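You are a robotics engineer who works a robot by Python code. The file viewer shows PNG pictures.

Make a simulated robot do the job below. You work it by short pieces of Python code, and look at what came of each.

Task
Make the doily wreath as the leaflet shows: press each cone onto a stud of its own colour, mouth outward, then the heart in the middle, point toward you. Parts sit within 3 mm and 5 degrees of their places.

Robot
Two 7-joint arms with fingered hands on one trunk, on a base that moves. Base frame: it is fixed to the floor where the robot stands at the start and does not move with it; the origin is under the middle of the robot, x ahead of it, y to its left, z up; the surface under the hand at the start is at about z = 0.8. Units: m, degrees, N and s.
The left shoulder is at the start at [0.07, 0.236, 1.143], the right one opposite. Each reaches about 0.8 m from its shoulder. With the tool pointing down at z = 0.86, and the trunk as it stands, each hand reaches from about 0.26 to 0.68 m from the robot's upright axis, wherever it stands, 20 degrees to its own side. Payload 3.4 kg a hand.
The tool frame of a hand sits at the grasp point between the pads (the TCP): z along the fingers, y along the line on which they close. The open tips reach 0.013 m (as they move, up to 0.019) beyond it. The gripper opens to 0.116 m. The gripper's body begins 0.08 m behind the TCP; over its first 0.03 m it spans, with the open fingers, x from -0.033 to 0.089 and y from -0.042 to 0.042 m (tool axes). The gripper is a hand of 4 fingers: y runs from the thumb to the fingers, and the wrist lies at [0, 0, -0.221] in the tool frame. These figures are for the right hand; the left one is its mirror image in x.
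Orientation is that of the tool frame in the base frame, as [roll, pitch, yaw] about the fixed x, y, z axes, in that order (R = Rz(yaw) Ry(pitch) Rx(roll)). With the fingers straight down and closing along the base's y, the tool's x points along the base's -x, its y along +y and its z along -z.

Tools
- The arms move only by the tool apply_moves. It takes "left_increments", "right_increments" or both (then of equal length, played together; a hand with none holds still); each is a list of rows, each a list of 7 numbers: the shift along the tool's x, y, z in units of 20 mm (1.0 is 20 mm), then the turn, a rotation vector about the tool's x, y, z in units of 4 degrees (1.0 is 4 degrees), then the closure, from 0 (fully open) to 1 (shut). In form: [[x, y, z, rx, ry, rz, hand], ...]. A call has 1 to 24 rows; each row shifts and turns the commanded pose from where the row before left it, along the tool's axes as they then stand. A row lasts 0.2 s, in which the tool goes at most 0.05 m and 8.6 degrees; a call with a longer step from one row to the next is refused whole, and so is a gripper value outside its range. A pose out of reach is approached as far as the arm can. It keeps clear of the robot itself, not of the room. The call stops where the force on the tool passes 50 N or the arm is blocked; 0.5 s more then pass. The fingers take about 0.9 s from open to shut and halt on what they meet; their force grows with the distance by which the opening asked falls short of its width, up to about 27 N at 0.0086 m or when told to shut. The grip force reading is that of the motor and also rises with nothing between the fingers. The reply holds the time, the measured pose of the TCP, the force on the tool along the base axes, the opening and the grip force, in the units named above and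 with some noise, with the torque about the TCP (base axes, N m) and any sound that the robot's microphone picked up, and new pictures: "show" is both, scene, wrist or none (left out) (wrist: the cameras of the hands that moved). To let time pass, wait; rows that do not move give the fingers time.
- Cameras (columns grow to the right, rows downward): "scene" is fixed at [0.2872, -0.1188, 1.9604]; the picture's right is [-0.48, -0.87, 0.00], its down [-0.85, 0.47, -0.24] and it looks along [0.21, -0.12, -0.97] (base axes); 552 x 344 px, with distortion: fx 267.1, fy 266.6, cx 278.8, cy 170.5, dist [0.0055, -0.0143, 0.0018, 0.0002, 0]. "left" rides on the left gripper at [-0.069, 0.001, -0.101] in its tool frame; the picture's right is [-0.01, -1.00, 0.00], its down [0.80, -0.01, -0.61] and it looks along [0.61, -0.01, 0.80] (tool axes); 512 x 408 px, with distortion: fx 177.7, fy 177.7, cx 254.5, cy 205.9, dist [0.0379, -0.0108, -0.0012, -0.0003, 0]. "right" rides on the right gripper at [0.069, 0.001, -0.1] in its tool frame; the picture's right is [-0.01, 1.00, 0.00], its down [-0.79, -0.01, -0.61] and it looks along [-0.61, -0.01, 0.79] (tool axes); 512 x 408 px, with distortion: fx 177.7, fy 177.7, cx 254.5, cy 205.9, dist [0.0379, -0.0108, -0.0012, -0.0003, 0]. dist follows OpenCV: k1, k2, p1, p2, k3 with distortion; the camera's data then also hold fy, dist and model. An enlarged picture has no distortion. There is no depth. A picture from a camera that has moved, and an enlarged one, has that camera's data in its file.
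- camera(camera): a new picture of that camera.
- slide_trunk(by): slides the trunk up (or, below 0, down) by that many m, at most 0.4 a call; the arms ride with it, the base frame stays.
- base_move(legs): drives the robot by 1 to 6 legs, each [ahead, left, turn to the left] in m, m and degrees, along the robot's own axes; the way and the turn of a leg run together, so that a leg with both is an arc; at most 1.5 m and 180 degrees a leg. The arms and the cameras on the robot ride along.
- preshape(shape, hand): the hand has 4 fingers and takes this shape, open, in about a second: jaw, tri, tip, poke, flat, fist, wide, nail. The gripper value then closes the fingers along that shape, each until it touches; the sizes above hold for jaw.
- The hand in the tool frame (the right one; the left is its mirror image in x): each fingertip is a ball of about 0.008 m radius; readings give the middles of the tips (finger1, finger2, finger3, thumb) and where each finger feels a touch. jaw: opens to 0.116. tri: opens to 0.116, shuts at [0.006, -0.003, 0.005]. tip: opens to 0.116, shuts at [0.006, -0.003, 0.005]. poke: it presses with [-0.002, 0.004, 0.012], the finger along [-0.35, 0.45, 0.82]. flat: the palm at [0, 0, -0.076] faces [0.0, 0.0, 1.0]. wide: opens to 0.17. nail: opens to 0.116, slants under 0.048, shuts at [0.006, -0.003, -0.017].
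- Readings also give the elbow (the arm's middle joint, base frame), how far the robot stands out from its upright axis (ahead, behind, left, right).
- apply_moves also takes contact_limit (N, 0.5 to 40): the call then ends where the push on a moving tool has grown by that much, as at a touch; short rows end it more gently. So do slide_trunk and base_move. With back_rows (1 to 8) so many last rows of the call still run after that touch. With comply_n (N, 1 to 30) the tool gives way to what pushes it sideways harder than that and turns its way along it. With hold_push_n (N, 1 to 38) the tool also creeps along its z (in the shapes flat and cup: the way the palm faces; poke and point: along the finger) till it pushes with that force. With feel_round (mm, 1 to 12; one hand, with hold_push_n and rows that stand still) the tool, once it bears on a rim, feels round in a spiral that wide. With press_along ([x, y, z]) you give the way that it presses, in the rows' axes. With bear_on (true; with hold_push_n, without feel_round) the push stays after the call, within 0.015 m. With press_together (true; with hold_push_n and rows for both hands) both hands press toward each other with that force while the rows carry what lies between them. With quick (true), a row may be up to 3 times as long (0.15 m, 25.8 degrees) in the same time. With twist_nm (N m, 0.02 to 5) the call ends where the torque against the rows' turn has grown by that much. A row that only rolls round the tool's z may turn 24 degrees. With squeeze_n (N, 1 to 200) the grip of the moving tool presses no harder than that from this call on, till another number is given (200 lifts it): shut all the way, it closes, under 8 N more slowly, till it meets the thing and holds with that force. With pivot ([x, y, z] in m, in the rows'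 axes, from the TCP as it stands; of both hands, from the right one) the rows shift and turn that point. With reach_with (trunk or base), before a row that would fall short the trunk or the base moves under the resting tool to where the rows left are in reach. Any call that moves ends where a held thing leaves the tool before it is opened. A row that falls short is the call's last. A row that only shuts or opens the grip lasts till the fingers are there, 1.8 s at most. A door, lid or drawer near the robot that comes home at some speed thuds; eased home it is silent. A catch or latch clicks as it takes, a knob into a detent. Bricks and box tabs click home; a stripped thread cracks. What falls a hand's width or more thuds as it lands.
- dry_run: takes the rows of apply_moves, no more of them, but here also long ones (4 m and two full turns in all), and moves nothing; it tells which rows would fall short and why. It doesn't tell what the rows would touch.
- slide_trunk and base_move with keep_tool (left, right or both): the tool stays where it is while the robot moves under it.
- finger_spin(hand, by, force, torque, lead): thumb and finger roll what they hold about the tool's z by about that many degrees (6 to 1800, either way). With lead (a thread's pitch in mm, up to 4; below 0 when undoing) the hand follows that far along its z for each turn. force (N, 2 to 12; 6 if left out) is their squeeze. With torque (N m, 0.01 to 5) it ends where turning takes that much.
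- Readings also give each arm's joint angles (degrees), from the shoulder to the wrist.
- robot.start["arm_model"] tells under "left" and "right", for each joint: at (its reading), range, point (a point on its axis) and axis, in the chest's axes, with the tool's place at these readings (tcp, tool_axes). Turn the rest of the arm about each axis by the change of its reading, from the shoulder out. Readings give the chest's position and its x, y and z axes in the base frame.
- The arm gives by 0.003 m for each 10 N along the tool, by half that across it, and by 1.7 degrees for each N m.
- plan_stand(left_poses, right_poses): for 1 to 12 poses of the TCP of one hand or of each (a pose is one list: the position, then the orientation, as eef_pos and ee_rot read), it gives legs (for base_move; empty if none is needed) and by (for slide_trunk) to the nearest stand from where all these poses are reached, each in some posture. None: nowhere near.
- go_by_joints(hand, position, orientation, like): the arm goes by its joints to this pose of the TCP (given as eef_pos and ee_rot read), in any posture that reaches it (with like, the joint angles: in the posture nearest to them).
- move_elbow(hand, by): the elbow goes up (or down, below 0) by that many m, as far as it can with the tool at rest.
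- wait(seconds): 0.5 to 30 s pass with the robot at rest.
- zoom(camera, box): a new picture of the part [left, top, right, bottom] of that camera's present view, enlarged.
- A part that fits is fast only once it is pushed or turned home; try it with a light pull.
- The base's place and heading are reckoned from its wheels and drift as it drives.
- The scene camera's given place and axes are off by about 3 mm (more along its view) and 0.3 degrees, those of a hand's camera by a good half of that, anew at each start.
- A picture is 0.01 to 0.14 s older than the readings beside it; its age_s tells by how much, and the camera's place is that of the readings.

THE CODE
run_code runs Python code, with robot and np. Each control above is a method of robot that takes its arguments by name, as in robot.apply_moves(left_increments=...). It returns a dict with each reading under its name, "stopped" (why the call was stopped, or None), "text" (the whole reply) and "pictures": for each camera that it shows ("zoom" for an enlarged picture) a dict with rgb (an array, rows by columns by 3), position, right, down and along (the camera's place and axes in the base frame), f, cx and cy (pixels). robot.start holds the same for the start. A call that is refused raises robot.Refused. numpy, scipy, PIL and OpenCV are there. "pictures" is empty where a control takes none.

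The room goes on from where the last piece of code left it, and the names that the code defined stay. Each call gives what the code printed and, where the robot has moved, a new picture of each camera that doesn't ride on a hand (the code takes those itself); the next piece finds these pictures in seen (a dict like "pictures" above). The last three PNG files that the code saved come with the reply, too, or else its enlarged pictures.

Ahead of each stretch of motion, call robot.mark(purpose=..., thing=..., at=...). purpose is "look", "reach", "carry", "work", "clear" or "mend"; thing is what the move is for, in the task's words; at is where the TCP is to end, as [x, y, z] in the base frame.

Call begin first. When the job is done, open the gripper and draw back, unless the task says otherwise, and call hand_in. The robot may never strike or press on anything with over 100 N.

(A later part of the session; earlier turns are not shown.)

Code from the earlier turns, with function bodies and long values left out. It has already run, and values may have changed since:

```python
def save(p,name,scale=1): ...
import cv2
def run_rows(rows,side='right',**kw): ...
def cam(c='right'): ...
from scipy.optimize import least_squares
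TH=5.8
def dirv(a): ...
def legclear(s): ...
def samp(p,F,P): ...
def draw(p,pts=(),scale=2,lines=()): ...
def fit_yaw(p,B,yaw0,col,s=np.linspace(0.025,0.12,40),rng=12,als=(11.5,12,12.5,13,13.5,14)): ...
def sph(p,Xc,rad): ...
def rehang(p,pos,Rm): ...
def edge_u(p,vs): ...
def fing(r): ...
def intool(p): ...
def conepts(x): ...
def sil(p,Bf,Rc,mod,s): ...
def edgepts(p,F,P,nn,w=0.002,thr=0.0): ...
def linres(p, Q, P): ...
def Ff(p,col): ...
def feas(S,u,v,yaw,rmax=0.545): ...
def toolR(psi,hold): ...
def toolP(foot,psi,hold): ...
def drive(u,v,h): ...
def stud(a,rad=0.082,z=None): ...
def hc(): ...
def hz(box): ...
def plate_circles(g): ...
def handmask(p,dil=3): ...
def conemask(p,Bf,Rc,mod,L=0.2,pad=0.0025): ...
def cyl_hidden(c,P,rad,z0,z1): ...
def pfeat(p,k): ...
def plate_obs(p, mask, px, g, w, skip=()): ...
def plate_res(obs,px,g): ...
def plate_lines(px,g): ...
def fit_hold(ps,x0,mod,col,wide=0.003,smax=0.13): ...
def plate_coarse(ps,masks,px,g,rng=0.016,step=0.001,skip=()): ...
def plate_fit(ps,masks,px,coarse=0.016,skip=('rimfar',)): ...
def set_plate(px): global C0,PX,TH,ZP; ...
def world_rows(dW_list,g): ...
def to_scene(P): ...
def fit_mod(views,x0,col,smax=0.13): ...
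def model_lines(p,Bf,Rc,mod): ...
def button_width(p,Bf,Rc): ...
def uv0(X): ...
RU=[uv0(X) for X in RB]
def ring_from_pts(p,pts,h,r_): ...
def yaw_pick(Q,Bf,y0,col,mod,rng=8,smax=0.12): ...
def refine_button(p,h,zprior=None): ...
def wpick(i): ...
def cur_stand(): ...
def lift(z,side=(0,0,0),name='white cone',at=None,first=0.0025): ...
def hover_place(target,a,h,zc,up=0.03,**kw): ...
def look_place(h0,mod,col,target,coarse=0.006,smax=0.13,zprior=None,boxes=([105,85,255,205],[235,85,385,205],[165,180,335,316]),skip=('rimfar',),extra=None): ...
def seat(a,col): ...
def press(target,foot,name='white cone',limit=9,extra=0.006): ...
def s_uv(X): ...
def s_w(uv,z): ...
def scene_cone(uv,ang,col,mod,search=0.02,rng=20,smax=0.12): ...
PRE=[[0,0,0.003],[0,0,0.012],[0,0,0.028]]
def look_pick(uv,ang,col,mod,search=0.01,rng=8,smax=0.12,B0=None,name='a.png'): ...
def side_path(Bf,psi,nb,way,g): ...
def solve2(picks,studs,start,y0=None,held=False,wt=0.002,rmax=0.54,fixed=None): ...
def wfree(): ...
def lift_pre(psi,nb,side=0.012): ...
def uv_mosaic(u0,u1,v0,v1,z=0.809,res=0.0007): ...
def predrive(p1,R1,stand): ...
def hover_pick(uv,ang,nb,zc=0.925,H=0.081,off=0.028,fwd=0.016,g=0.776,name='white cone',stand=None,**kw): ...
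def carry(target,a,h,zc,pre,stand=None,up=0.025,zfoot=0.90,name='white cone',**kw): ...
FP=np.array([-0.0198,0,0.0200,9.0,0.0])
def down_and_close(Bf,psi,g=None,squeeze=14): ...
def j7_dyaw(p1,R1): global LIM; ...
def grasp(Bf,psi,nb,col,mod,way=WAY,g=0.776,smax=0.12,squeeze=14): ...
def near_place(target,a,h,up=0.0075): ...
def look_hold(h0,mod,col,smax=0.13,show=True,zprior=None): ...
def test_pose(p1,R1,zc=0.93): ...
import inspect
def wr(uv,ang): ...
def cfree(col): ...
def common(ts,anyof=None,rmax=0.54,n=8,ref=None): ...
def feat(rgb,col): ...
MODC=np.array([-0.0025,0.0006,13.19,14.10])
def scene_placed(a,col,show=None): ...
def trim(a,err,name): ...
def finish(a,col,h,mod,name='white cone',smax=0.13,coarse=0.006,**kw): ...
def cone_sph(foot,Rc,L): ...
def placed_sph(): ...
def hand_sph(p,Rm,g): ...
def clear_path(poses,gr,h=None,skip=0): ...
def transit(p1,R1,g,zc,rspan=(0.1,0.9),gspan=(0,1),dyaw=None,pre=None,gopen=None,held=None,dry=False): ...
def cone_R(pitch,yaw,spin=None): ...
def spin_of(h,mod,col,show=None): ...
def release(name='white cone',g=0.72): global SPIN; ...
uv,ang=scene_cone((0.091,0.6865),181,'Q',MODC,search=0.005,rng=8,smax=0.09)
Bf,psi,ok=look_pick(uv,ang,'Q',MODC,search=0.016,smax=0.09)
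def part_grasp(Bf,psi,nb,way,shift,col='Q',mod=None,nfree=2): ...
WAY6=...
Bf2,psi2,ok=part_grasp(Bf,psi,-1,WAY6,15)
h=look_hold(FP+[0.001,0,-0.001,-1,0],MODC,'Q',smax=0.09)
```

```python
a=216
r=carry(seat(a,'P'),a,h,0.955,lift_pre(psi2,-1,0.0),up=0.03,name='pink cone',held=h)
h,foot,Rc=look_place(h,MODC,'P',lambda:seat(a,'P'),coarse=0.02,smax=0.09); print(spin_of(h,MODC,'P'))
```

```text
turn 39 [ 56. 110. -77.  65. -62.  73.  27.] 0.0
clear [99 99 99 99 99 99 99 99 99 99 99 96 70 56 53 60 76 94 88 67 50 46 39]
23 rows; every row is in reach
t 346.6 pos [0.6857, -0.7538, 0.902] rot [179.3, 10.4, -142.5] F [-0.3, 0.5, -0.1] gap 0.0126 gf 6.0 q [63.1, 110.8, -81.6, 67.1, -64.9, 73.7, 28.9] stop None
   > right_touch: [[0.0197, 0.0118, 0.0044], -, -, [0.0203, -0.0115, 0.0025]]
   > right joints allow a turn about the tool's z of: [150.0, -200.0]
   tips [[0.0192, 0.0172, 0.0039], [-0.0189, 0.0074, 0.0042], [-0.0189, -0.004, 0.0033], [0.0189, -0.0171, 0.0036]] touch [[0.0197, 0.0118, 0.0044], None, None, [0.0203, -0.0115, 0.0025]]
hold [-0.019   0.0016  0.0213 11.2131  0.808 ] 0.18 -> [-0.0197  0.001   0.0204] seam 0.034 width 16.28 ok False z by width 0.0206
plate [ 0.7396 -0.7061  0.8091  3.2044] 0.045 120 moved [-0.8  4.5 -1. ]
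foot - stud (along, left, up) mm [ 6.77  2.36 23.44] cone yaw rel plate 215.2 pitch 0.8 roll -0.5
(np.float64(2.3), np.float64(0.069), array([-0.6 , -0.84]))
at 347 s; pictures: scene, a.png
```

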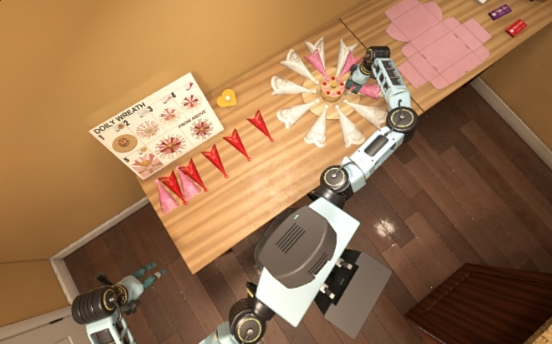

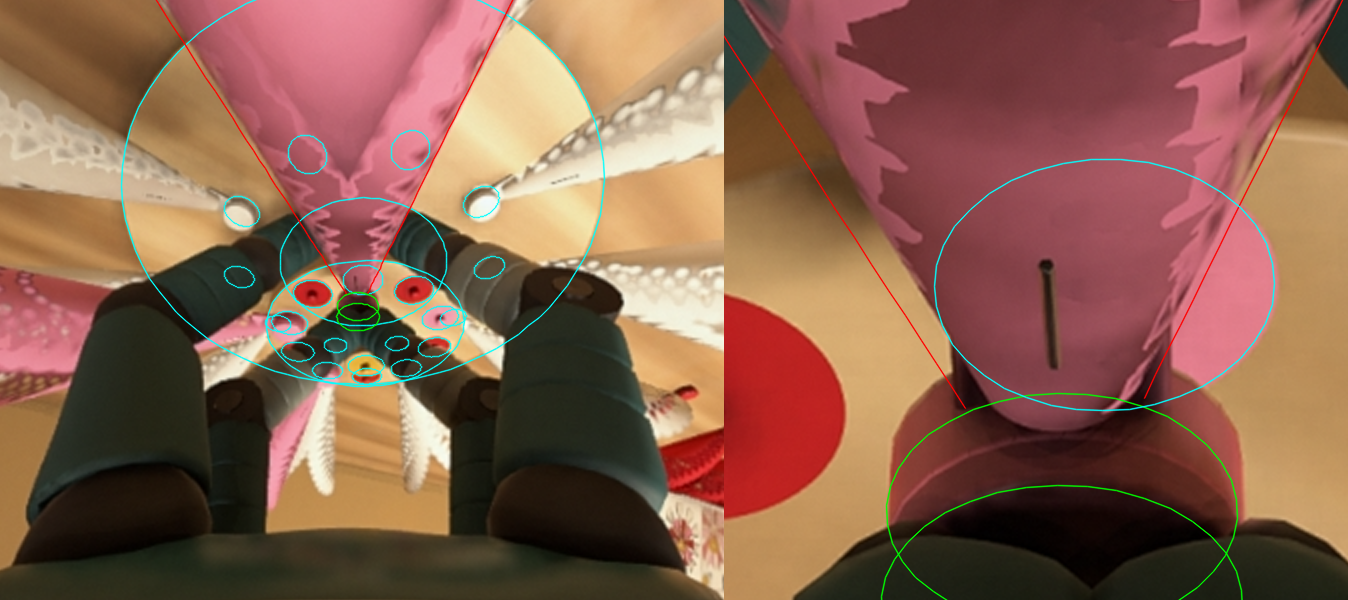

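```python
def refine_button(p,h,zprior=None):
    h=np.array(h,float); Rc=cone_R(*h[3:]); o_=p['position']; up=Rc[:,2]
    LF=[cv2.GaussianBlur(np.log(p['rgb'][...,k].astype(float)+10),(0,0),0.8) for k in range(3)]; G_=cv2.GaussianBlur(np.log(p['rgb'].astype(float).sum(2)+20),(0,0),0.8)
    def circ_(a0,a1,n): an=np.radians(np.r_[np.linspace(-a1,-a0,n),np.linspace(a0,a1,n)]); return np.stack([np.cos(an),np.sin(an),0*an],1)
    Ea=circ_(42,80,12); Es=circ_(85,85,6); Em=circ_(12,62,18)
    Po=np.vstack([0.0085*Ea,0.0085*Es+np.outer(np.tile(np.linspace(0.0005,0.003,6),2),[0,0,1])]); No=np.vstack([Ea,Es])@Rc.T
    def place_z(h,z):
        los=h[:3]+0.003*up-o_; h[:3]+=los*(z-h[2])/los[2]; return h
    if zprior is not None: h=place_z(h,zprior)
    best=None
    for rl,rv,st in ((0.0012,0.0028,0.0001),(0.00015,0.00015,0.00003)):
        los=h[:3]+0.003*up-o_; L=np.linalg.norm(los); los/=L; lat=Rc[:,1]-los*(Rc[:,1]@los); lat/=np.linalg.norm(lat); ver=np.cross(los,lat)
        O=np.array([a_*lat+b_*ver for a_ in np.arange(-rl,rl+1e-9,st) for b_ in np.arange(-rv,rv+1e-9,st)])[:,None,:]
        P=h[:3]+Po@Rc.T+O; d=np.sqrt(sum((samp(p,F,P+0.0002*No)-samp(p,F,P-0.0002*No))**2 for F in LF))
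        Pm=h[:3]+(0.0085*Em+[0,0,0.0057])@Rc.T+O; rid=samp(p,G_,Pm)-0.5*(samp(p,G_,Pm+0.0003*up)+samp(p,G_,Pm-0.0003*up))
        sc=np.sqrt(np.clip(d,0,0.8)).mean(1)+2.5*np.clip(rid,-0.05,0.12).mean(1); k=sc.argmax(); h[:3]+=O[k,0]; best=(d[k].mean(),rid[k].mean())
    bw=button_width(p,h[:3],Rc); wdt=bw[0][0]+bw[1][0]; okw=min(bw[0][1],bw[1][1])>0.025 and abs(wdt-0.01693)<0.0004
    if okw: h[:3]+=Rc[:,1]*(bw[0][0]-bw[1][0]+0.00005)/2
    zw=h[2]+(L*(0.01693/wdt-1)*los[2] if okw else 0); zf_=h[2] if zprior is None else zprior
    h=place_z(h,0.35*zw+0.65*zf_ if okw else zf_)
    return h,f'edge {best[0]:.2f} seam {best[1]:.3f} width {wdt*1000:.2f} ok {okw} z by width {zw:.4f}'
def fit_dir(ps,x0,mod,col,smax):
    x=np.array(x0,float); s_=np.linspace(0.02,smax,50); Fs=[]; Ms=[]
    for p in ps:
        f=p['rgb'].astype(int); fm=cv2.dilate(((f[...,0]<f[...,1]+8)&(f.max(2)<140)).astype(np.uint8),np.ones((5,5),np.uint8)).astype(float); Fs.append(Ff(p,col)); Ms.append(fm)
    y=np.r_[x[3:],0,0]
    for it in range(4):
        def lines(y,pp): Rc=cone_R(y[0],y[1]); return sil(pp,x[:3]+Rc@[y[2],y[3],0],Rc,mod,s_)
        obs=[]
        for pp,F,M_ in zip(ps,Fs,Ms):
            for j,(P,nn) in enumerate(lines(y,pp)):
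                Q_=edgepts(pp,F,P,nn,0.004 if it<2 else 0.0012); obs.append((pp,j,Q_[samp(pp,M_,Q_+0.0008*nn)<0.01]))
        f=lambda y:np.concatenate([linres(pp,Q_,lines(y,pp)[j][0])*1000 for pp,j,Q_ in obs if len(Q_)]+[[y[2]*1000,y[3]*5000]])
        s=least_squares(f,y,loss='cauchy',f_scale=0.25,x_scale=[1,1,.001,.001]); y=s.x
    x[3:]=y[:2]; return x,np.median(np.abs(s.fun)),y[2:]
def _lh(h0,mod,col,smax=0.13,show=True,zprior=None):
    Q=intool(cam()); zm=intool(robot.zoom(camera='right',box=[150,60,360,228])['pictures']['zoom']); zz=intool(robot.zoom(camera='right',box=[222,168,282,216])['pictures']['zoom'])
    h,info=refine_button(zz,h0,zprior); h2,e,sl=fit_dir([Q,zm],h,mod,col,smax); Rc=cone_R(*h2[3:])
    print('hold',h2,round(e,2),np.round(sl*1000,2),info)
    if show: save(np.hstack([draw(Q,lines=model_lines(Q,h2[:3],Rc,mod))[:800,150:874],draw(zz,lines=model_lines(zz,h2[:3],Rc,mod))[:800,100:924]]),'a.png')
    return h2
h=look_hold(h,MODC,'Q',smax=0.09,show=False); h=look_hold(h,MODC,'P',smax=0.09); print(spin_of(h,MODC,'P'))
```

```text
hold [-0.0173  0.0012  0.0208 11.9207  0.5401] 0.16 [-0.11 -0.  ] edge 0.79 seam 0.125 width 16.95 ok True z by width 0.0216
hold [-0.0173  0.0012  0.0208 11.9281  0.5665] 0.17 [-0.05 -0.02] edge 0.75 seam 0.123 width 16.75 ok True z by width 0.0216
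(np.float64(1.4), np.float64(0.157), array([-0.18,  0.09]))
at 347 s; pictures: a.png
```

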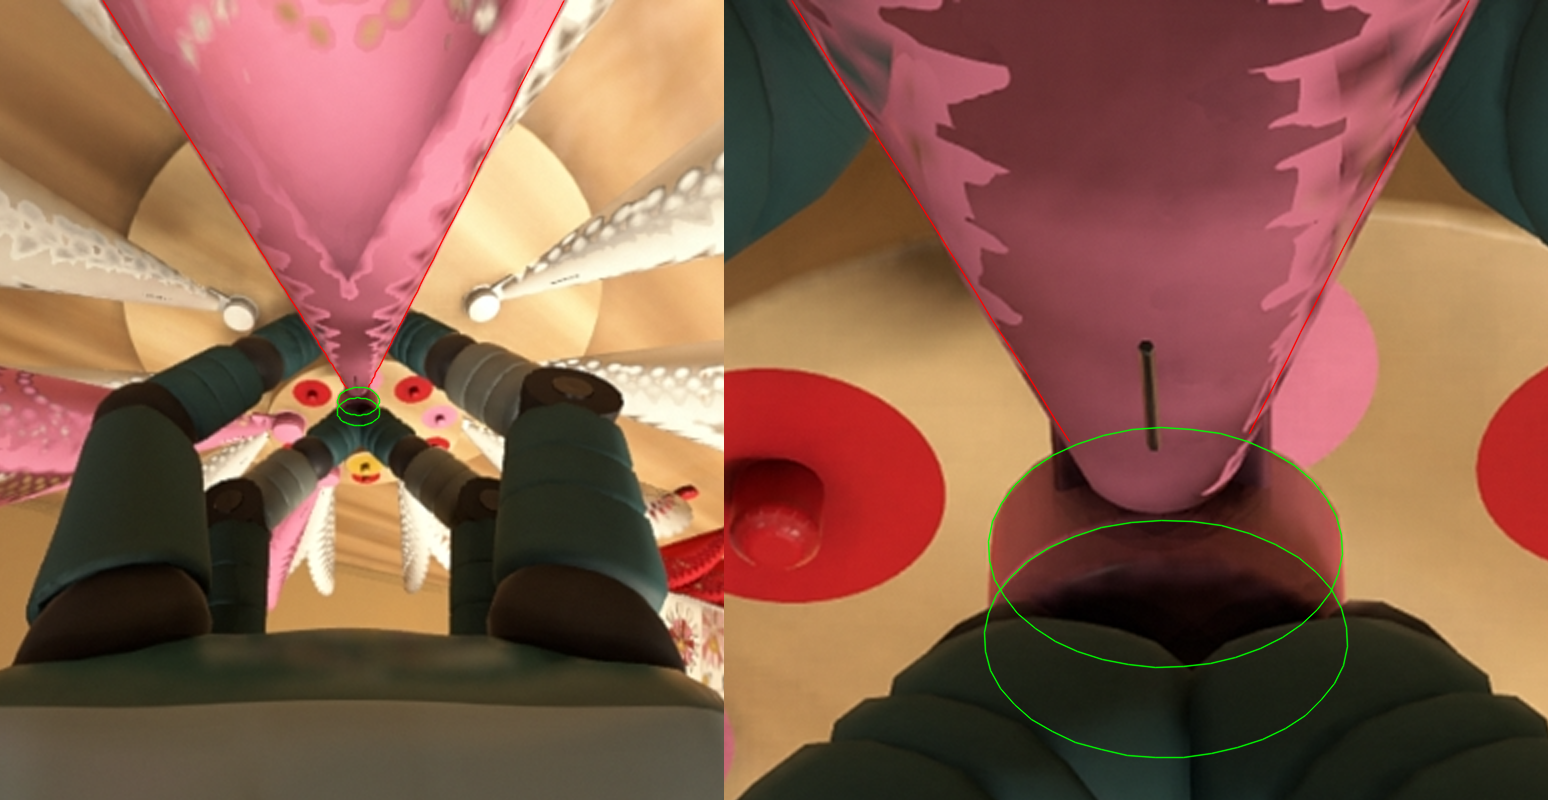

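```python
h,foot,ok=finish(a,'P',h,MODC,name='pink cone',smax=0.09)
save(uv_mosaic(-0.12,0.16,0.3,0.97,res=0.0005),'m.png')
```

```text
t 347.4 pos [0.6929, -0.7486, 0.8887] rot [179.8, 12.1, -141.3] F [0.1, -0.4, 0.3] gap 0.0126 gf 6.2 q [63.7, 109.9, -84.1, 67.2, -63.1, 70.4, 27.2] stop None
   > right_touch: [[0.0199, 0.0107, 0.0032], -, -, [0.0205, -0.0105, 0.0029]]
   > right joints allow a turn about the tool's z of: [150.0, -200.0]
hold [-0.0174  0.0012  0.0209 11.0166  0.4955] 0.12 [-1.85  0.01] edge 0.58 seam 0.117 width 16.73 ok True z by width 0.0218
plate [ 0.7387 -0.7063  0.8093  3.0734] 0.005 117 moved [-0.9 -0.2  0.2]
foot - stud (along, left, up) mm [-1.14  2.84  9.6 ] cone yaw rel plate 216.2 pitch -1.1 roll -0.1
t 348.2 pos [0.6906, -0.7467, 0.8863] rot [-180.0, 11.2, -141.6] F [0.2, 0.2, -0.7] gap 0.0126 gf 6.1 q [63.1, 110.4, -84.2, 68.7, -63.9, 69.6, 28.8] stop None
   > right_touch: [[0.0199, 0.0108, 0.0037], -, -, [0.0201, -0.0115, 0.0025]]
   > right joints allow a turn about the tool's z of: [150.0, -200.0]
hold [-0.0175  0.0012  0.0209 10.9772  0.5047] 0.15 [-1.7   0.01] edge 0.40 seam 0.110 width 16.73 ok True z by width 0.0217
plate [ 0.7386 -0.7062  0.8099  3.1636] 0.007 106 moved [-0.1  0.2  0.6]
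foot - stud (along, left, up) mm [-0.35  0.2   6.33] cone yaw rel plate 215.7 pitch -0.2 roll 0.1
t 351.0 pos [0.6895, -0.7466, 0.8795] rot [-179.6, 11.5, -141.8] F [1.3, 1.0, 2.5] gap 0.0132 gf 14.1 q [62.9, 110.5, -85.5, 69.2, -62.9, 67.8, 28.6] stop stopped in row 10 (right hand): the force on the tool changed by as much as was asked; the commanded pose now lies on the row's line, as far along as the tool got
   > right_touch: [[0.0191, 0.0108, 0.0036], -, -, [0.0194, -0.0103, 0.0031]]
   > right joints allow a turn about the tool's z of: [150.0, -200.0]
   > heard: snap
   > stopped in row 10 (right hand): the force on the tool changed by as much as was asked; the commanded pose now lies on the row's line, as far along as the tool got
   tips [[0.0189, 0.016, 0.0033], [-0.0189, 0.0074, 0.0042], [-0.0189, -0.004, 0.0033], [0.0186, -0.0145, 0.0045]] touch [[0.0191, 0.0108, 0.0036], None, None, [0.0194, -0.0103, 0.0031]]
SNAP True
hold [-0.0176  0.001   0.0204 10.5717 -0.1403] 0.11 [-1.51  0.08] edge 0.26 seam 0.095 width 16.25 ok False z by width 0.0201
plate [ 0.7382 -0.7063  0.8098  3.3091] 0.054 110 moved [-0.4 -0.1 -0.1]
foot - stud (along, left, up) mm [-0.09 -0.1   0.19] cone yaw rel plate 214.7 pitch -0.9 roll 0.4
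at 351 s; pictures: scene, a.png, m.png
```

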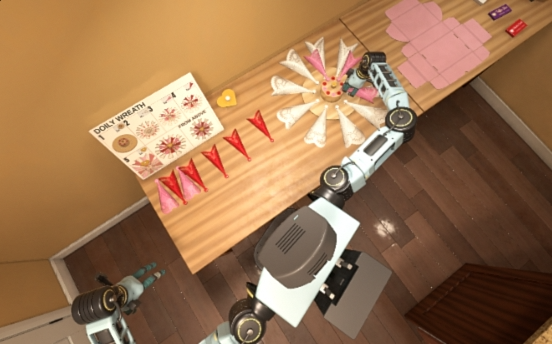

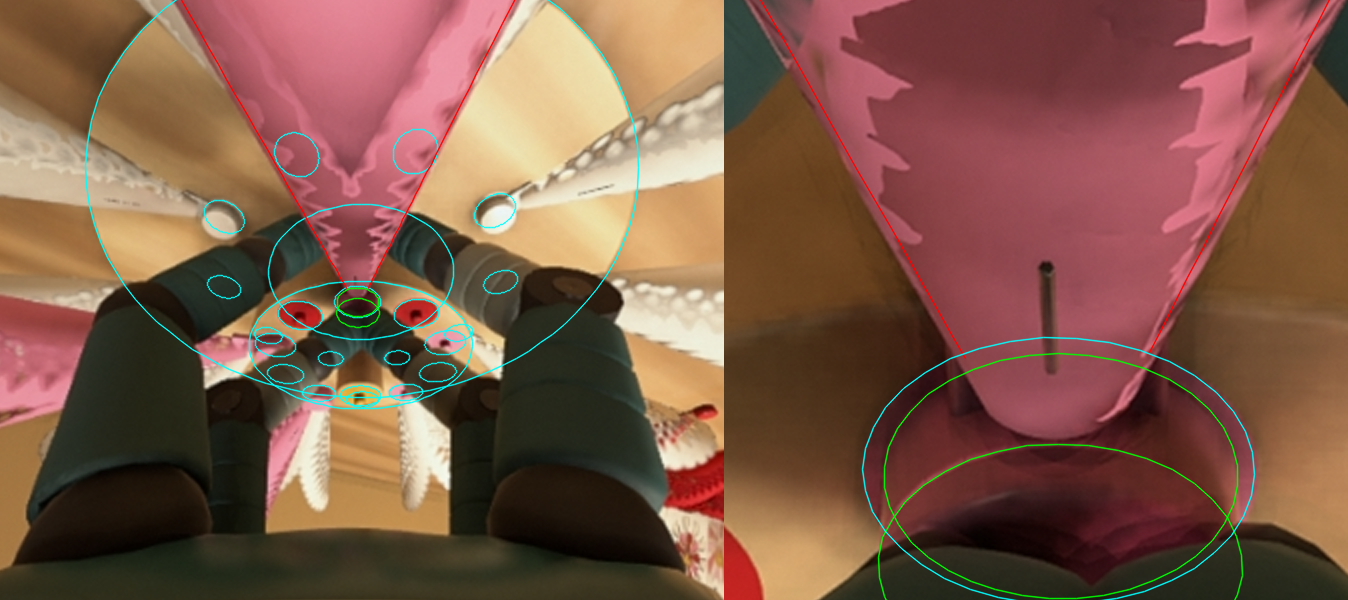

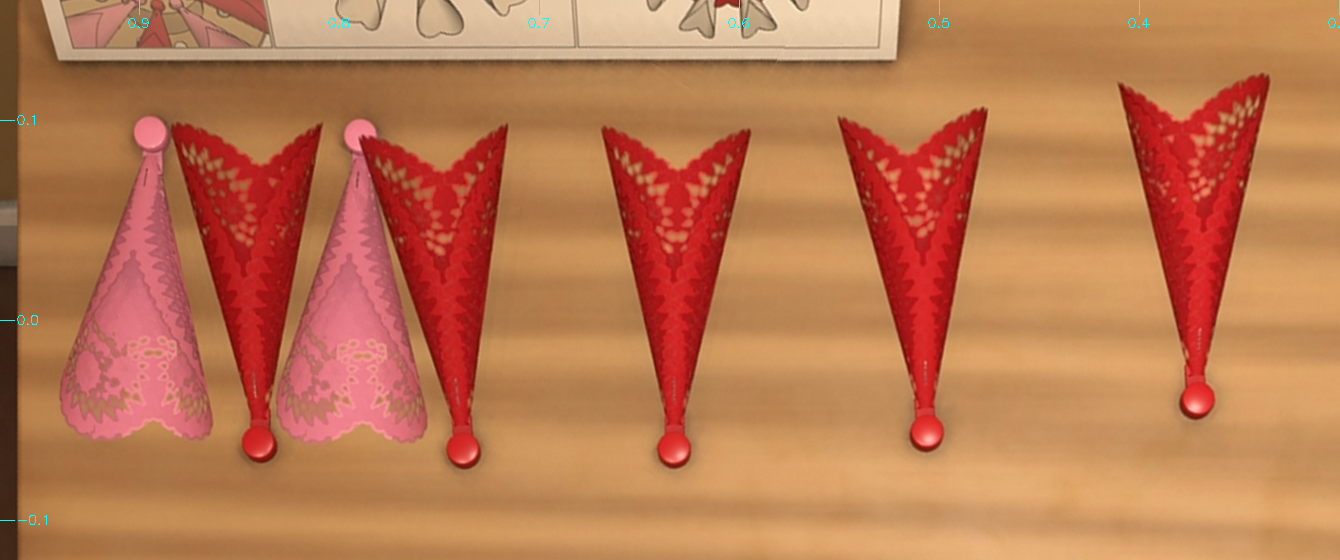

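```python
uv,ang=scene_cone((0.093,0.790),180.5,'Q',MODC,search=0.005,rng=8,smax=0.09)
print(legclear((-0.54,0.65,20)),legclear((-0.545,0.645,22)))
for s in [(-0.54,0.65,20),(-0.545,0.645,22)]:
    for t in [wr(uv,ang)]+cfree('P'):
        o,x,y,j7=feas(np.array([s]),*t); print(s,t[2],o,x,y,j7,np.hypot(x-0.07,y+0.237))
r=release('pink cone',g=0.75)
r=hover_pick(uv,ang,-1,H=0.088,off=-0.004,fwd=0.008,g=0.95,pre=PRE,zc=0.96,name='pink cone',gspan=(0.5,0.9),stand=(-0.54,0.648,20))
Bf,psi,ok=look_pick(uv,ang,'Q',MODC,search=0.018,smax=0.09); print(ok)
```

```text
scene: uv [0.0934 0.7898] ang 179.8 score 0.29
0.07586278823943704 0.08695012341459868
(-0.54, 0.65, 20) 179.75 [False] [0.5914] [-0.0663] [148.6094] [0.5486]
(-0.54, 0.65, 20) 72 [False] [0.3448] [-0.7191] [175.6744] [0.5549]
(-0.54, 0.65, 20) 144 [ True] [0.2309] [-0.7151] [103.1491] [0.5044]
(-0.545, 0.645, 22) 179.75 [False] [0.5952] [-0.0841] [149.4225] [0.547]
(-0.545, 0.645, 22) 72 [False] [0.326] [-0.7279] [175.1983] [0.5537]
(-0.545, 0.645, 22) 144 [False] [0.2123] [-0.7199] [102.5385] [0.5035]
t 352.5 pos [0.6901, -0.7471, 0.8794] rot [-180.0, 10.8, -141.4] F [0.2, 0.0, 0.2] gap 0.0299 gf 0.2 q [62.5, 110.1, -84.9, 68.7, -63.5, 68.8, 28.4] stop None
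   > right joints allow a turn about the tool's z of: [150.0, -200.0]
   tips [[0.019, 0.0218, 0.0041], [-0.0186, 0.0219, 0.004], [-0.0194, -0.0232, 0.0049], [0.0199, -0.022, 0.0038]] touch None
turn -36 [ 88.   6. -90.  46. -99.  84. 150.] 0.0
clear [ 4  4 13 27 48 62 84 91 74 62 59 59 74 99 99 99 99 99 99 99 99 99]
22 rows; every row is in reach
t 358.3 pos [0.7831, -0.01, 0.9055] rot [179.8, 9.2, -177.1] F [-0.4, -0.7, -0.2] gap 0.0068 gf 0.0 q [77.2, 4.9, -64.5, 48.7, -123.7, 94.0, 148.5] stop None
   > right joints allow a turn about the tool's z of: [30.0, -320.0]
base [0.1687, -0.0907, 23.4] wanted [ 0.1617 -0.0905] 23.309109992680526
t 360.2 pos [0.7711, 0.0896, 0.9063] rot [179.8, 9.1, -177.1] F [0.7, 0.4, -0.2] gap 0.0068 gf 0.1 q [77.4, 4.7, -64.5, 48.3, -123.7, 94.0, 148.3] stop None
button [0.7827 0.089  0.8013] uv [0.0903 0.7914] r 8.14 n 48 yaw rel 180.8
True
at 360 s; pictures: scene, b.png, a.png
```

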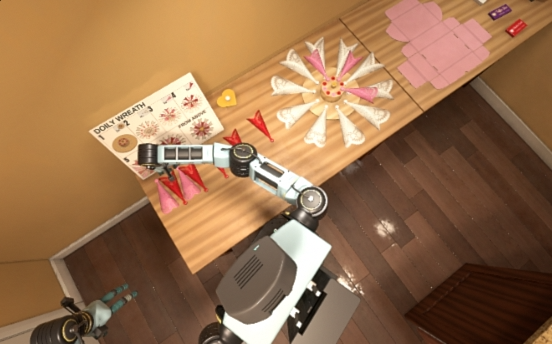

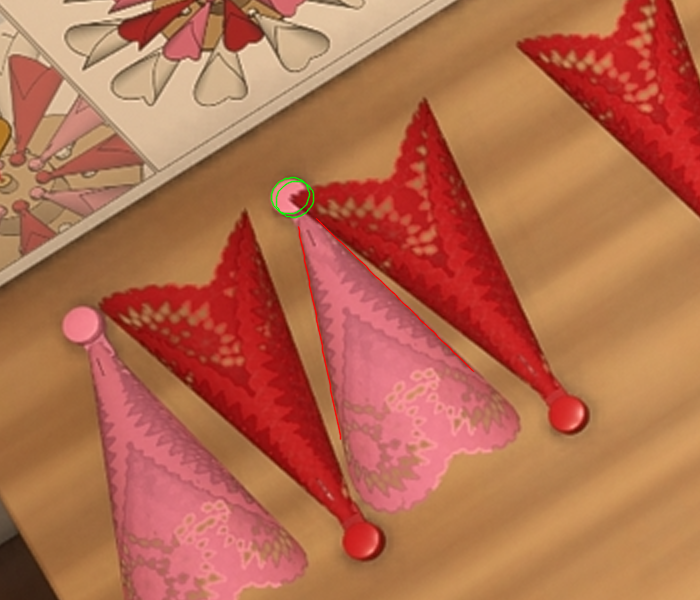

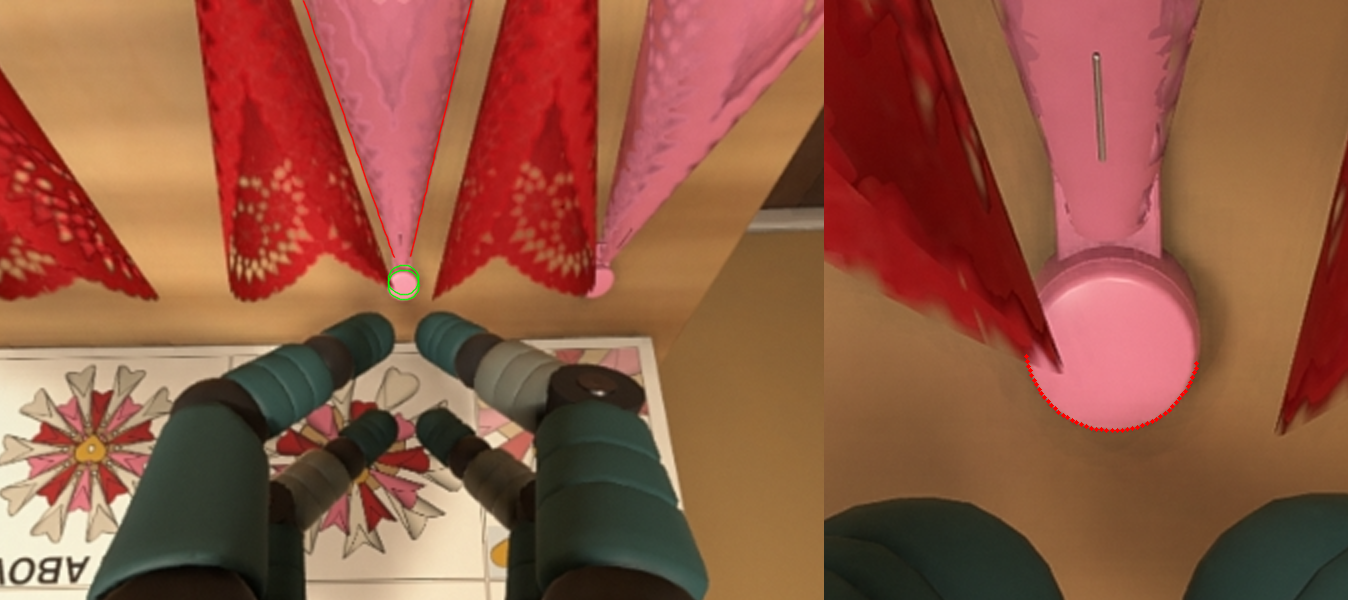

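```python
WAY7=[(4,74,10,10),(4,52,8,10),(-2,44,7,10),(-7,38,7,10),(-10,32,6,10),(-9,29,5,17),(-8,28,4,23),(-8,24,3,23),(-8,20,1,23),(-11,17,0,23),(-13,15,0,23)]
Bf2,psi2,ok=part_grasp(Bf,psi,-1,WAY7,11); print(ok)
if ok:
    r=down_and_close(Bf2,psi2)
    h=look_hold(FP+[0.001,0,0,0,0],MODC,'Q',smax=0.09); print(spin_of(h,MODC,'P'))
```

```text
t 361.2 pos [0.7679, 0.091, 0.8639] rot [-180.0, 9.0, -176.1] F [0.6, 0.6, 0.2] gap 0.0032 gf 0.0 q [73.4, 4.7, -66.4, 48.1, -124.9, 89.6, 148.0] stop None
   > right joints allow a turn about the tool's z of: [30.0, -320.0]
t 363.9 pos [0.7615, 0.0741, 0.8247] rot [-179.9, 9.1, -176.2] F [-1.1, -0.2, 0.6] gap 0.0288 gf 0.1 q [68.5, 9.0, -67.7, 54.0, -126.0, 87.1, 150.0] stop None
   > right joints allow a turn about the tool's z of: [30.0, -320.0]
   tips [[0.0188, 0.0237, 0.0055], [-0.0188, 0.0231, 0.0048], [-0.0186, -0.0235, 0.0054], [0.0193, -0.023, 0.0045]] touch None
button [0.7821 0.0778 0.8013] uv [0.0891 0.7802] r 8.01 n 48 yaw rel 178.6
True
t 365.5 pos [0.7596, 0.0778, 0.8175] rot [-179.8, 9.0, -177.7] F [0.6, 0.3, 0.8] gap 0.0291 gf 0.0 q [68.0, 7.8, -68.0, 52.6, -126.5, 86.5, 151.6] stop stopped in row 5 (right hand): the force on the tool changed by as much as was asked; the commanded pose now lies on the row's line, as far along as the tool got
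   > right joints allow a turn about the tool's z of: [20.0, -320.0]
   > stopped in row 5 (right hand): the force on the tool changed by as much as was asked; the commanded pose now lies on the row's line, as far along as the tool got
   touch z 0.8175 planned 0.818
t 367.0 pos [0.7594, 0.0781, 0.8185] rot [-179.8, 9.1, -177.7] F [0.0, -0.6, 0.2] gap 0.0118 gf 7.1 q [68.2, 7.7, -68.0, 52.6, -126.5, 86.6, 151.6] stop None
   > right_touch: [[0.02, 0.0125, 0.0036], -, -, [0.0199, -0.0108, 0.0047]]
   > right joints allow a turn about the tool's z of: [20.0, -320.0]
   tips [[0.0193, 0.0183, 0.0055], [-0.0193, 0.006, 0.0043], [-0.0188, -0.0048, 0.0037], [0.0186, -0.0165, 0.0041]] touch [[0.02, 0.0125, 0.0036], None, None, [0.0199, -0.0108, 0.0047]]
hold [-0.019   0.0012  0.0206 10.5612  0.4463] 0.06 [-1.99 -0.73] edge 0.27 seam 0.004 width 15.68 ok False z by width 0.0207
(np.float64(5.3), np.float64(0.213), array([ 0.08, -0.15]))
at 367 s; pictures: scene, b.png, a.png
```

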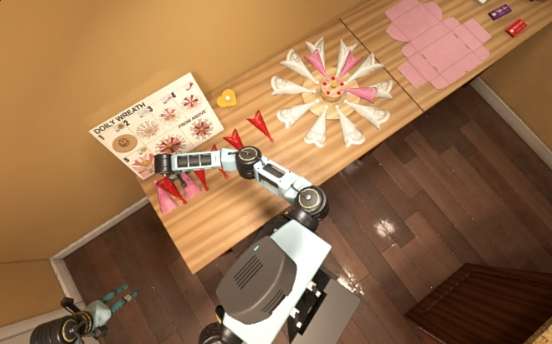

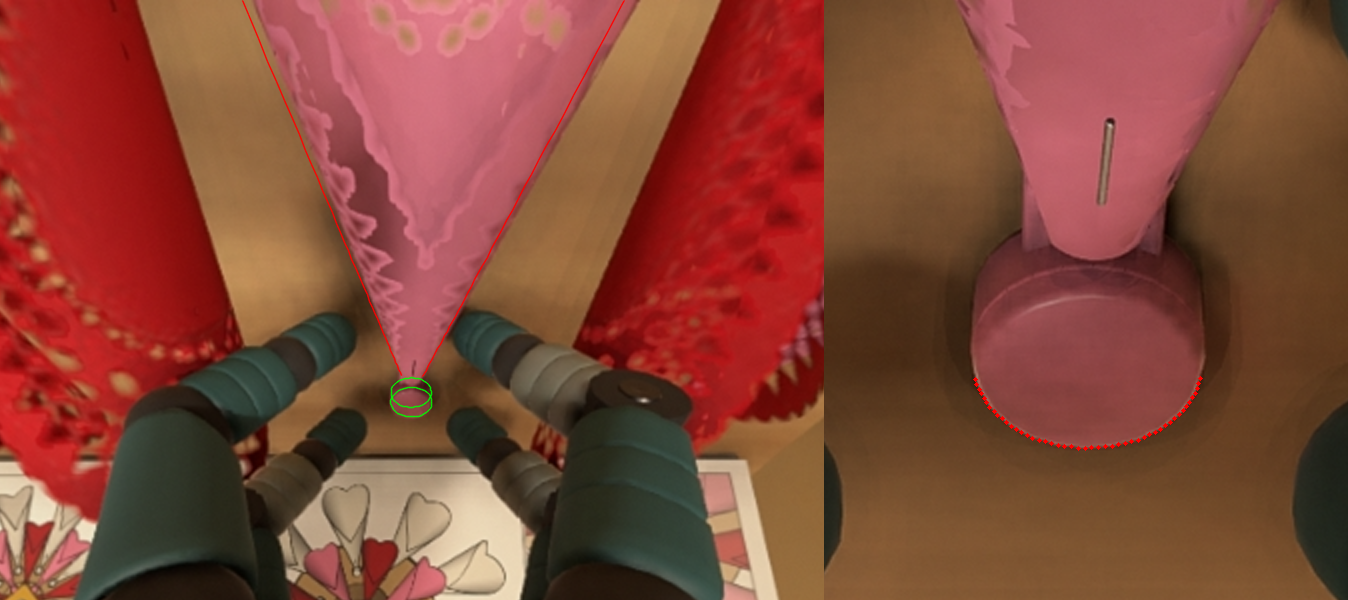

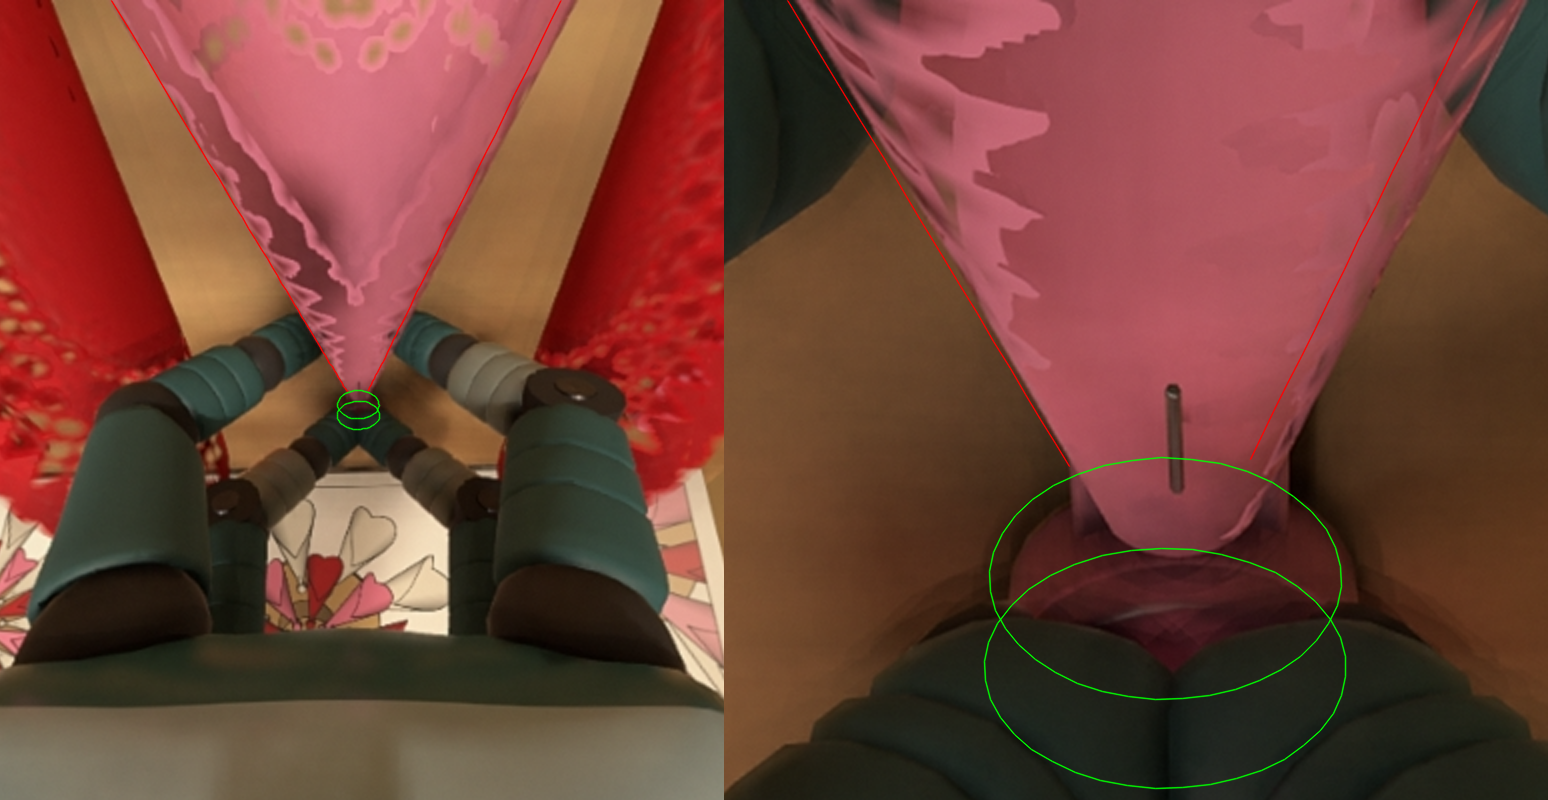

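```python
exec(inspect.getsource(refine_button).replace("((0.0012,0.0028,0.0001)","((0.0028,0.0032,0.00012)").replace("(0.00015,0.00015,0.00003)","(0.00018,0.00018,0.00003)"))
h=look_hold(h,MODC,'Q',smax=0.09,show=False); print(spin_of(h,MODC,'P'))
a=144
r=carry(seat(a,'P'),a,h,0.955,lift_pre(psi2,-1,0.0),up=0.03,name='pink cone',held=h)
h,foot,Rc=look_place(h,MODC,'P',lambda:seat(a,'P'),coarse=0.02,smax=0.09); print(spin_of(h,MODC,'P'))
```

```text
hold [-0.0199  0.0021  0.0206 10.6098  0.4903] 0.11 [-0.91  0.04] edge 0.46 seam 0.077 width 17.20 ok False z by width 0.0202
(np.float64(-0.1), np.float64(0.233), array([0.33, 0.24]))
turn -35 [ 54. 113. -76.  75. -74.  65. 108.] 0.0
clear [99 99 99 99 99 99 99 99 99 99 99 99 99 99 78 61 52 57 52 47 52 52 39]
23 rows; every row is in reach
t 373.2 pos [0.6762, -0.6688, 0.905] rot [-179.9, 10.4, 146.6] F [0.9, 0.1, 0.0] gap 0.0119 gf 6.3 q [54.3, 114.3, -77.1, 77.2, -74.9, 64.2, 109.9] stop None
   > right_touch: [[0.0201, 0.0119, 0.0039], -, -, [0.0197, -0.0106, 0.004]]
   > right joints allow a turn about the tool's z of: [60.0, -280.0]
   tips [[0.0192, 0.0171, 0.0041], [-0.0193, 0.006, 0.0043], [-0.0186, -0.0058, 0.0053], [0.0186, -0.0165, 0.0041]] touch [[0.0201, 0.0119, 0.0039], None, None, [0.0197, -0.0106, 0.004]]
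hold [-0.0195  0.0006  0.0218 10.911  -0.9066] 0.16 [-1.09 -0.21] edge 0.27 seam 0.100 width 16.80 ok True z by width 0.0228
plate [ 0.7383 -0.7055  0.8107  3.1829] 0.037 109 moved [0.1 0.7 0.8]
foot - stud (along, left, up) mm [ 6.88  2.64 23.41] cone yaw rel plate 142.5 pitch 0.5 roll -0.1
(np.float64(1.5), np.float64(0.183), array([0.32, 0.24]))
at 373 s; pictures: scene, a.png
```

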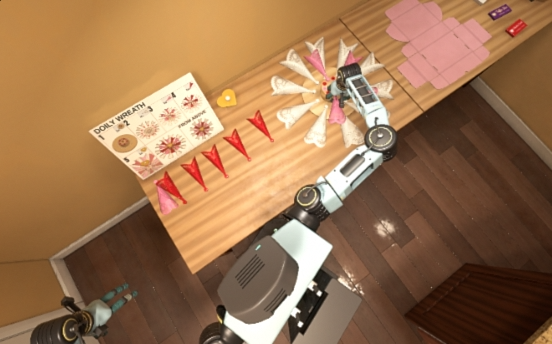

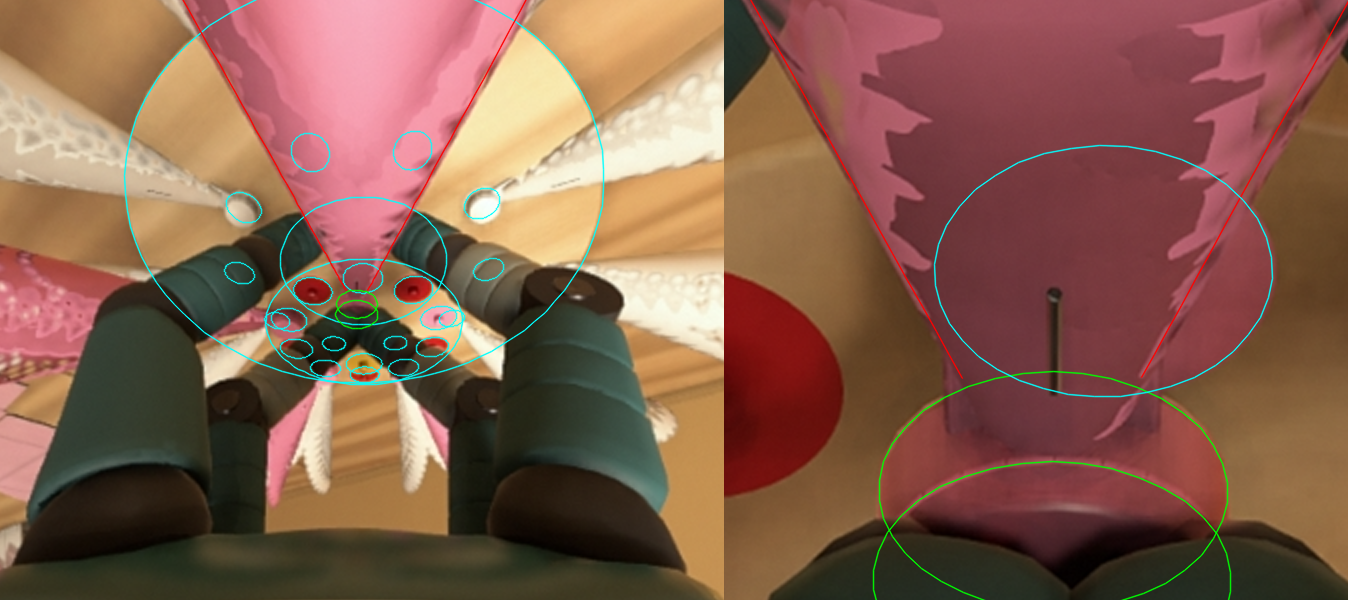

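```python
h,foot,ok=finish(a,'P',h,MODC,name='pink cone',smax=0.09)
save(uv_mosaic(-0.12,0.16,0.3,0.99,res=0.0005),'m.png')
```

```text
t 374.1 pos [0.6849, -0.6727, 0.8903] rot [-179.9, 10.8, 148.2] F [0.1, 0.4, -0.7] gap 0.0119 gf 6.4 q [54.3, 112.2, -78.6, 74.9, -74.5, 62.3, 107.6] stop None
   > right_touch: [[0.0199, 0.0123, 0.0043], -, -, [0.02, -0.0116, 0.0045]]
   > right joints allow a turn about the tool's z of: [60.0, -280.0]
hold [-0.0191  0.0006  0.0213 10.9921 -1.0117] 0.17 [-0.95 -0.02] edge 0.40 seam 0.094 width 16.88 ok False z by width 0.0213
plate [ 0.7402 -0.7062  0.8087  3.2809] 0.009 116 moved [ 1.9 -0.7 -2. ]
foot - stud (along, left, up) mm [-0.15  0.69 11.28] cone yaw rel plate 143.9 pitch 0.2 roll -0.1
t 377.7 pos [0.6841, -0.6712, 0.8801] rot [-179.7, 11.6, 147.9] F [-2.6, 2.3, 3.8] gap 0.0114 gf 14.1 q [53.6, 111.6, -80.2, 74.9, -74.4, 59.5, 108.2] stop stopped in row 14 (right hand): the force on the tool changed by as much as was asked; the commanded pose now lies on the row's line, as far along as the tool got
   > right_touch: [[0.0201, 0.0119, 0.0039], -, -, [0.0195, -0.0116, 0.0045]]
   > right joints allow a turn about the tool's z of: [60.0, -280.0]
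   > heard: snap
   > stopped in row 14 (right hand): the force on the tool changed by as much as was asked; the commanded pose now lies on the row's line, as far along as the tool got
   tips [[0.0192, 0.0171, 0.0041], [-0.0193, 0.006, 0.0043], [-0.0193, -0.004, 0.0035], [0.0189, -0.0154, 0.0041]] touch [[0.0201, 0.0119, 0.0039], None, None, [0.0195, -0.0116, 0.0045]]
SNAP True
hold [-0.0186  0.0013  0.0206 11.2133 -0.307 ] 0.12 [-0.22  0.  ] edge 0.34 seam 0.114 width 16.88 ok True z by width 0.0209
plate [ 0.7392 -0.705   0.8102  3.1877] 0.047 73 moved [-1.   1.2  1.5]
foot - stud (along, left, up) mm [ 0.21 -0.05  0.43] cone yaw rel plate 144.4 pitch -0.4 roll 0.2
at 378 s; pictures: scene, a.png, m.png
```

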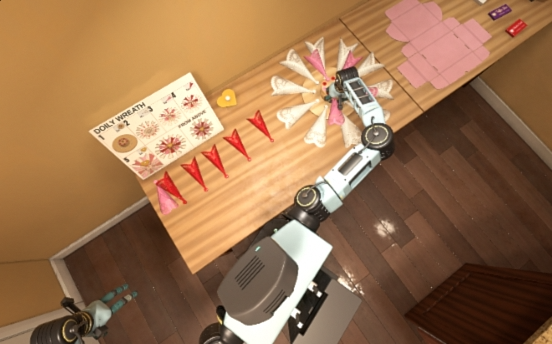

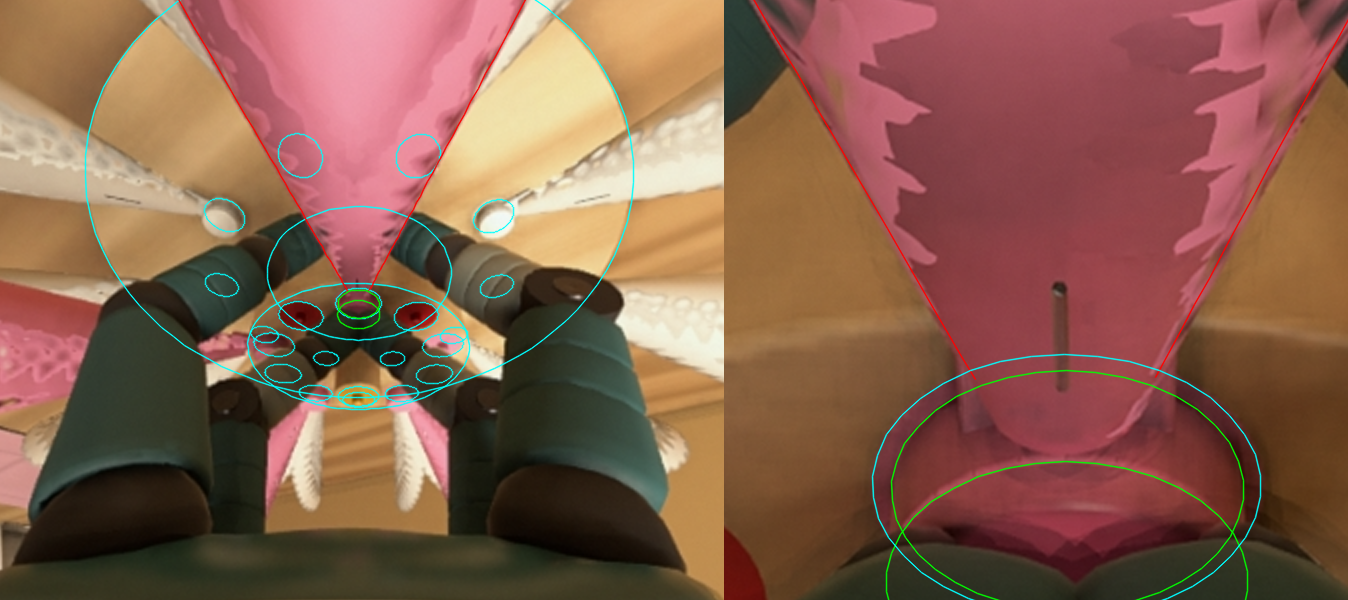

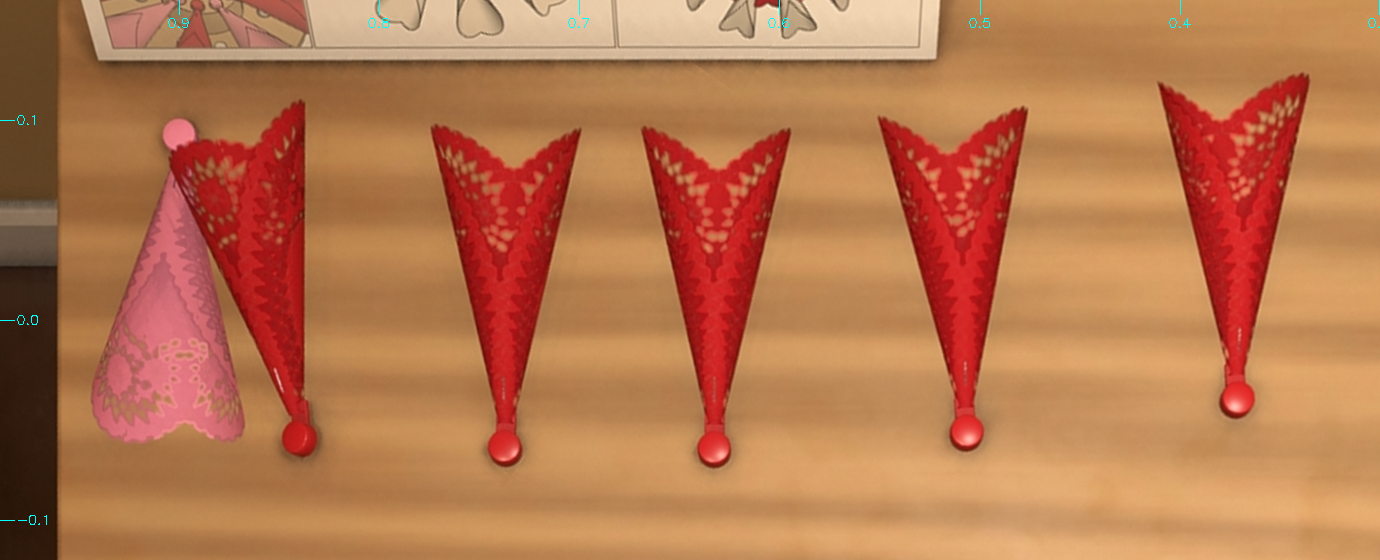

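```python
uv,ang=scene_cone((0.093,0.899),180.5,'Q',MODC,search=0.005,rng=8,smax=0.09)
RC=[scene_cone(g_,a_,'R',MODC,search=0.007,rng=14,smax=0.1) for g_,a_ in [(RU[0],0),((-0.057,0.506),0),((-0.065,0.633),0),((-0.064,0.737),0),((-0.06,0.84),10)]]
print(cur_stand())
common([wr(uv,ang)],rmax=0.548)
common([cfree('P')[0],wr(*RC[3]),wr(*RC[2])],cfree('R'),rmax=0.548,ref=(-0.56,0.68,38))
common([cfree('P')[0],wr(*RC[4])],cfree('R'),rmax=0.548,ref=(-0.56,0.68,38))
```

```text
scene: uv [0.0935 0.9   ] ang 180.0 score 0.3
scene: uv [-0.04    0.3707] ang 2.5 score 0.3
scene: uv [-0.0561  0.5073] ang 2.5 score 0.3
scene: uv [-0.0642  0.6331] ang -1.5 score 0.31
scene: uv [-0.0656  0.7374] ang -0.7 score 0.31
scene: uv [-0.061   0.8397] ang 10.8 score 0.31
[-0.5354  0.6451 20.2123]
count 185
[-0.55   0.675 35.   ] [  0.61  -0.15 154.22] 
[-0.55   0.713 30.   ] [  0.6   -0.13 153.08] 
[-0.55  0.7  32.5 ] [  0.6   -0.15 154.76] 
[-0.56   0.675 37.5  ] [  0.61  -0.19 154.53] 
[-0.56   0.688 35.   ] [  0.61  -0.17 153.07] 
[-0.56   0.713 32.5  ] [  0.61  -0.16 153.19] 
[-0.56   0.725 30.   ] [  0.61  -0.15 151.49] 
[-0.57   0.688 37.5  ] [  0.61  -0.2  153.18] 
count 285
[-0.5    0.475 32.5  ] [   0.24   -0.61 -148.59] [ 0.55 -0.04 -6.74] [ 0.5  -0.13 -0.45] [(36, -122)]
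[-0.49   0.488 30.   ] [   0.25   -0.6  -149.05] [ 0.54 -0.02 -5.66] [ 0.49 -0.12  0.08] [(36, -122), (324, -77)]
[-0.5    0.463 35.   ] [   0.22   -0.61 -147.74] [ 0.56 -0.06 -5.83] [ 0.5  -0.14  0.83] [(36, -121)]
[-0.5    0.488 30.   ] [   0.26   -0.61 -149.5 ] [ 0.55 -0.03 -7.79] [ 0.5  -0.12 -1.75] [(36, -123), (324, -79)]
[-0.51   0.488 30.   ] [   0.27   -0.61 -149.94] [  0.56  -0.03 -10.23] [ 0.51 -0.13 -3.67] [(36, -124)]
[-0.49   0.475 32.5  ] [   0.23   -0.6  -148.18] [ 0.54 -0.04 -4.59] [ 0.49 -0.13  1.4 ] [(36, -122)]
[-0.51   0.475 35.   ] [   0.22   -0.62 -150.97] [ 0.56 -0.07 -6.52] [ 0.5  -0.16 -0.97] [(36, -125)]
[-0.51   0.475 32.5  ] [   0.25   -0.61 -148.99] [ 0.56 -0.05 -9.09] [ 0.51 -0.14 -2.35] [(36, -123)]
count 0
at 378 s; pictures: b.png
```

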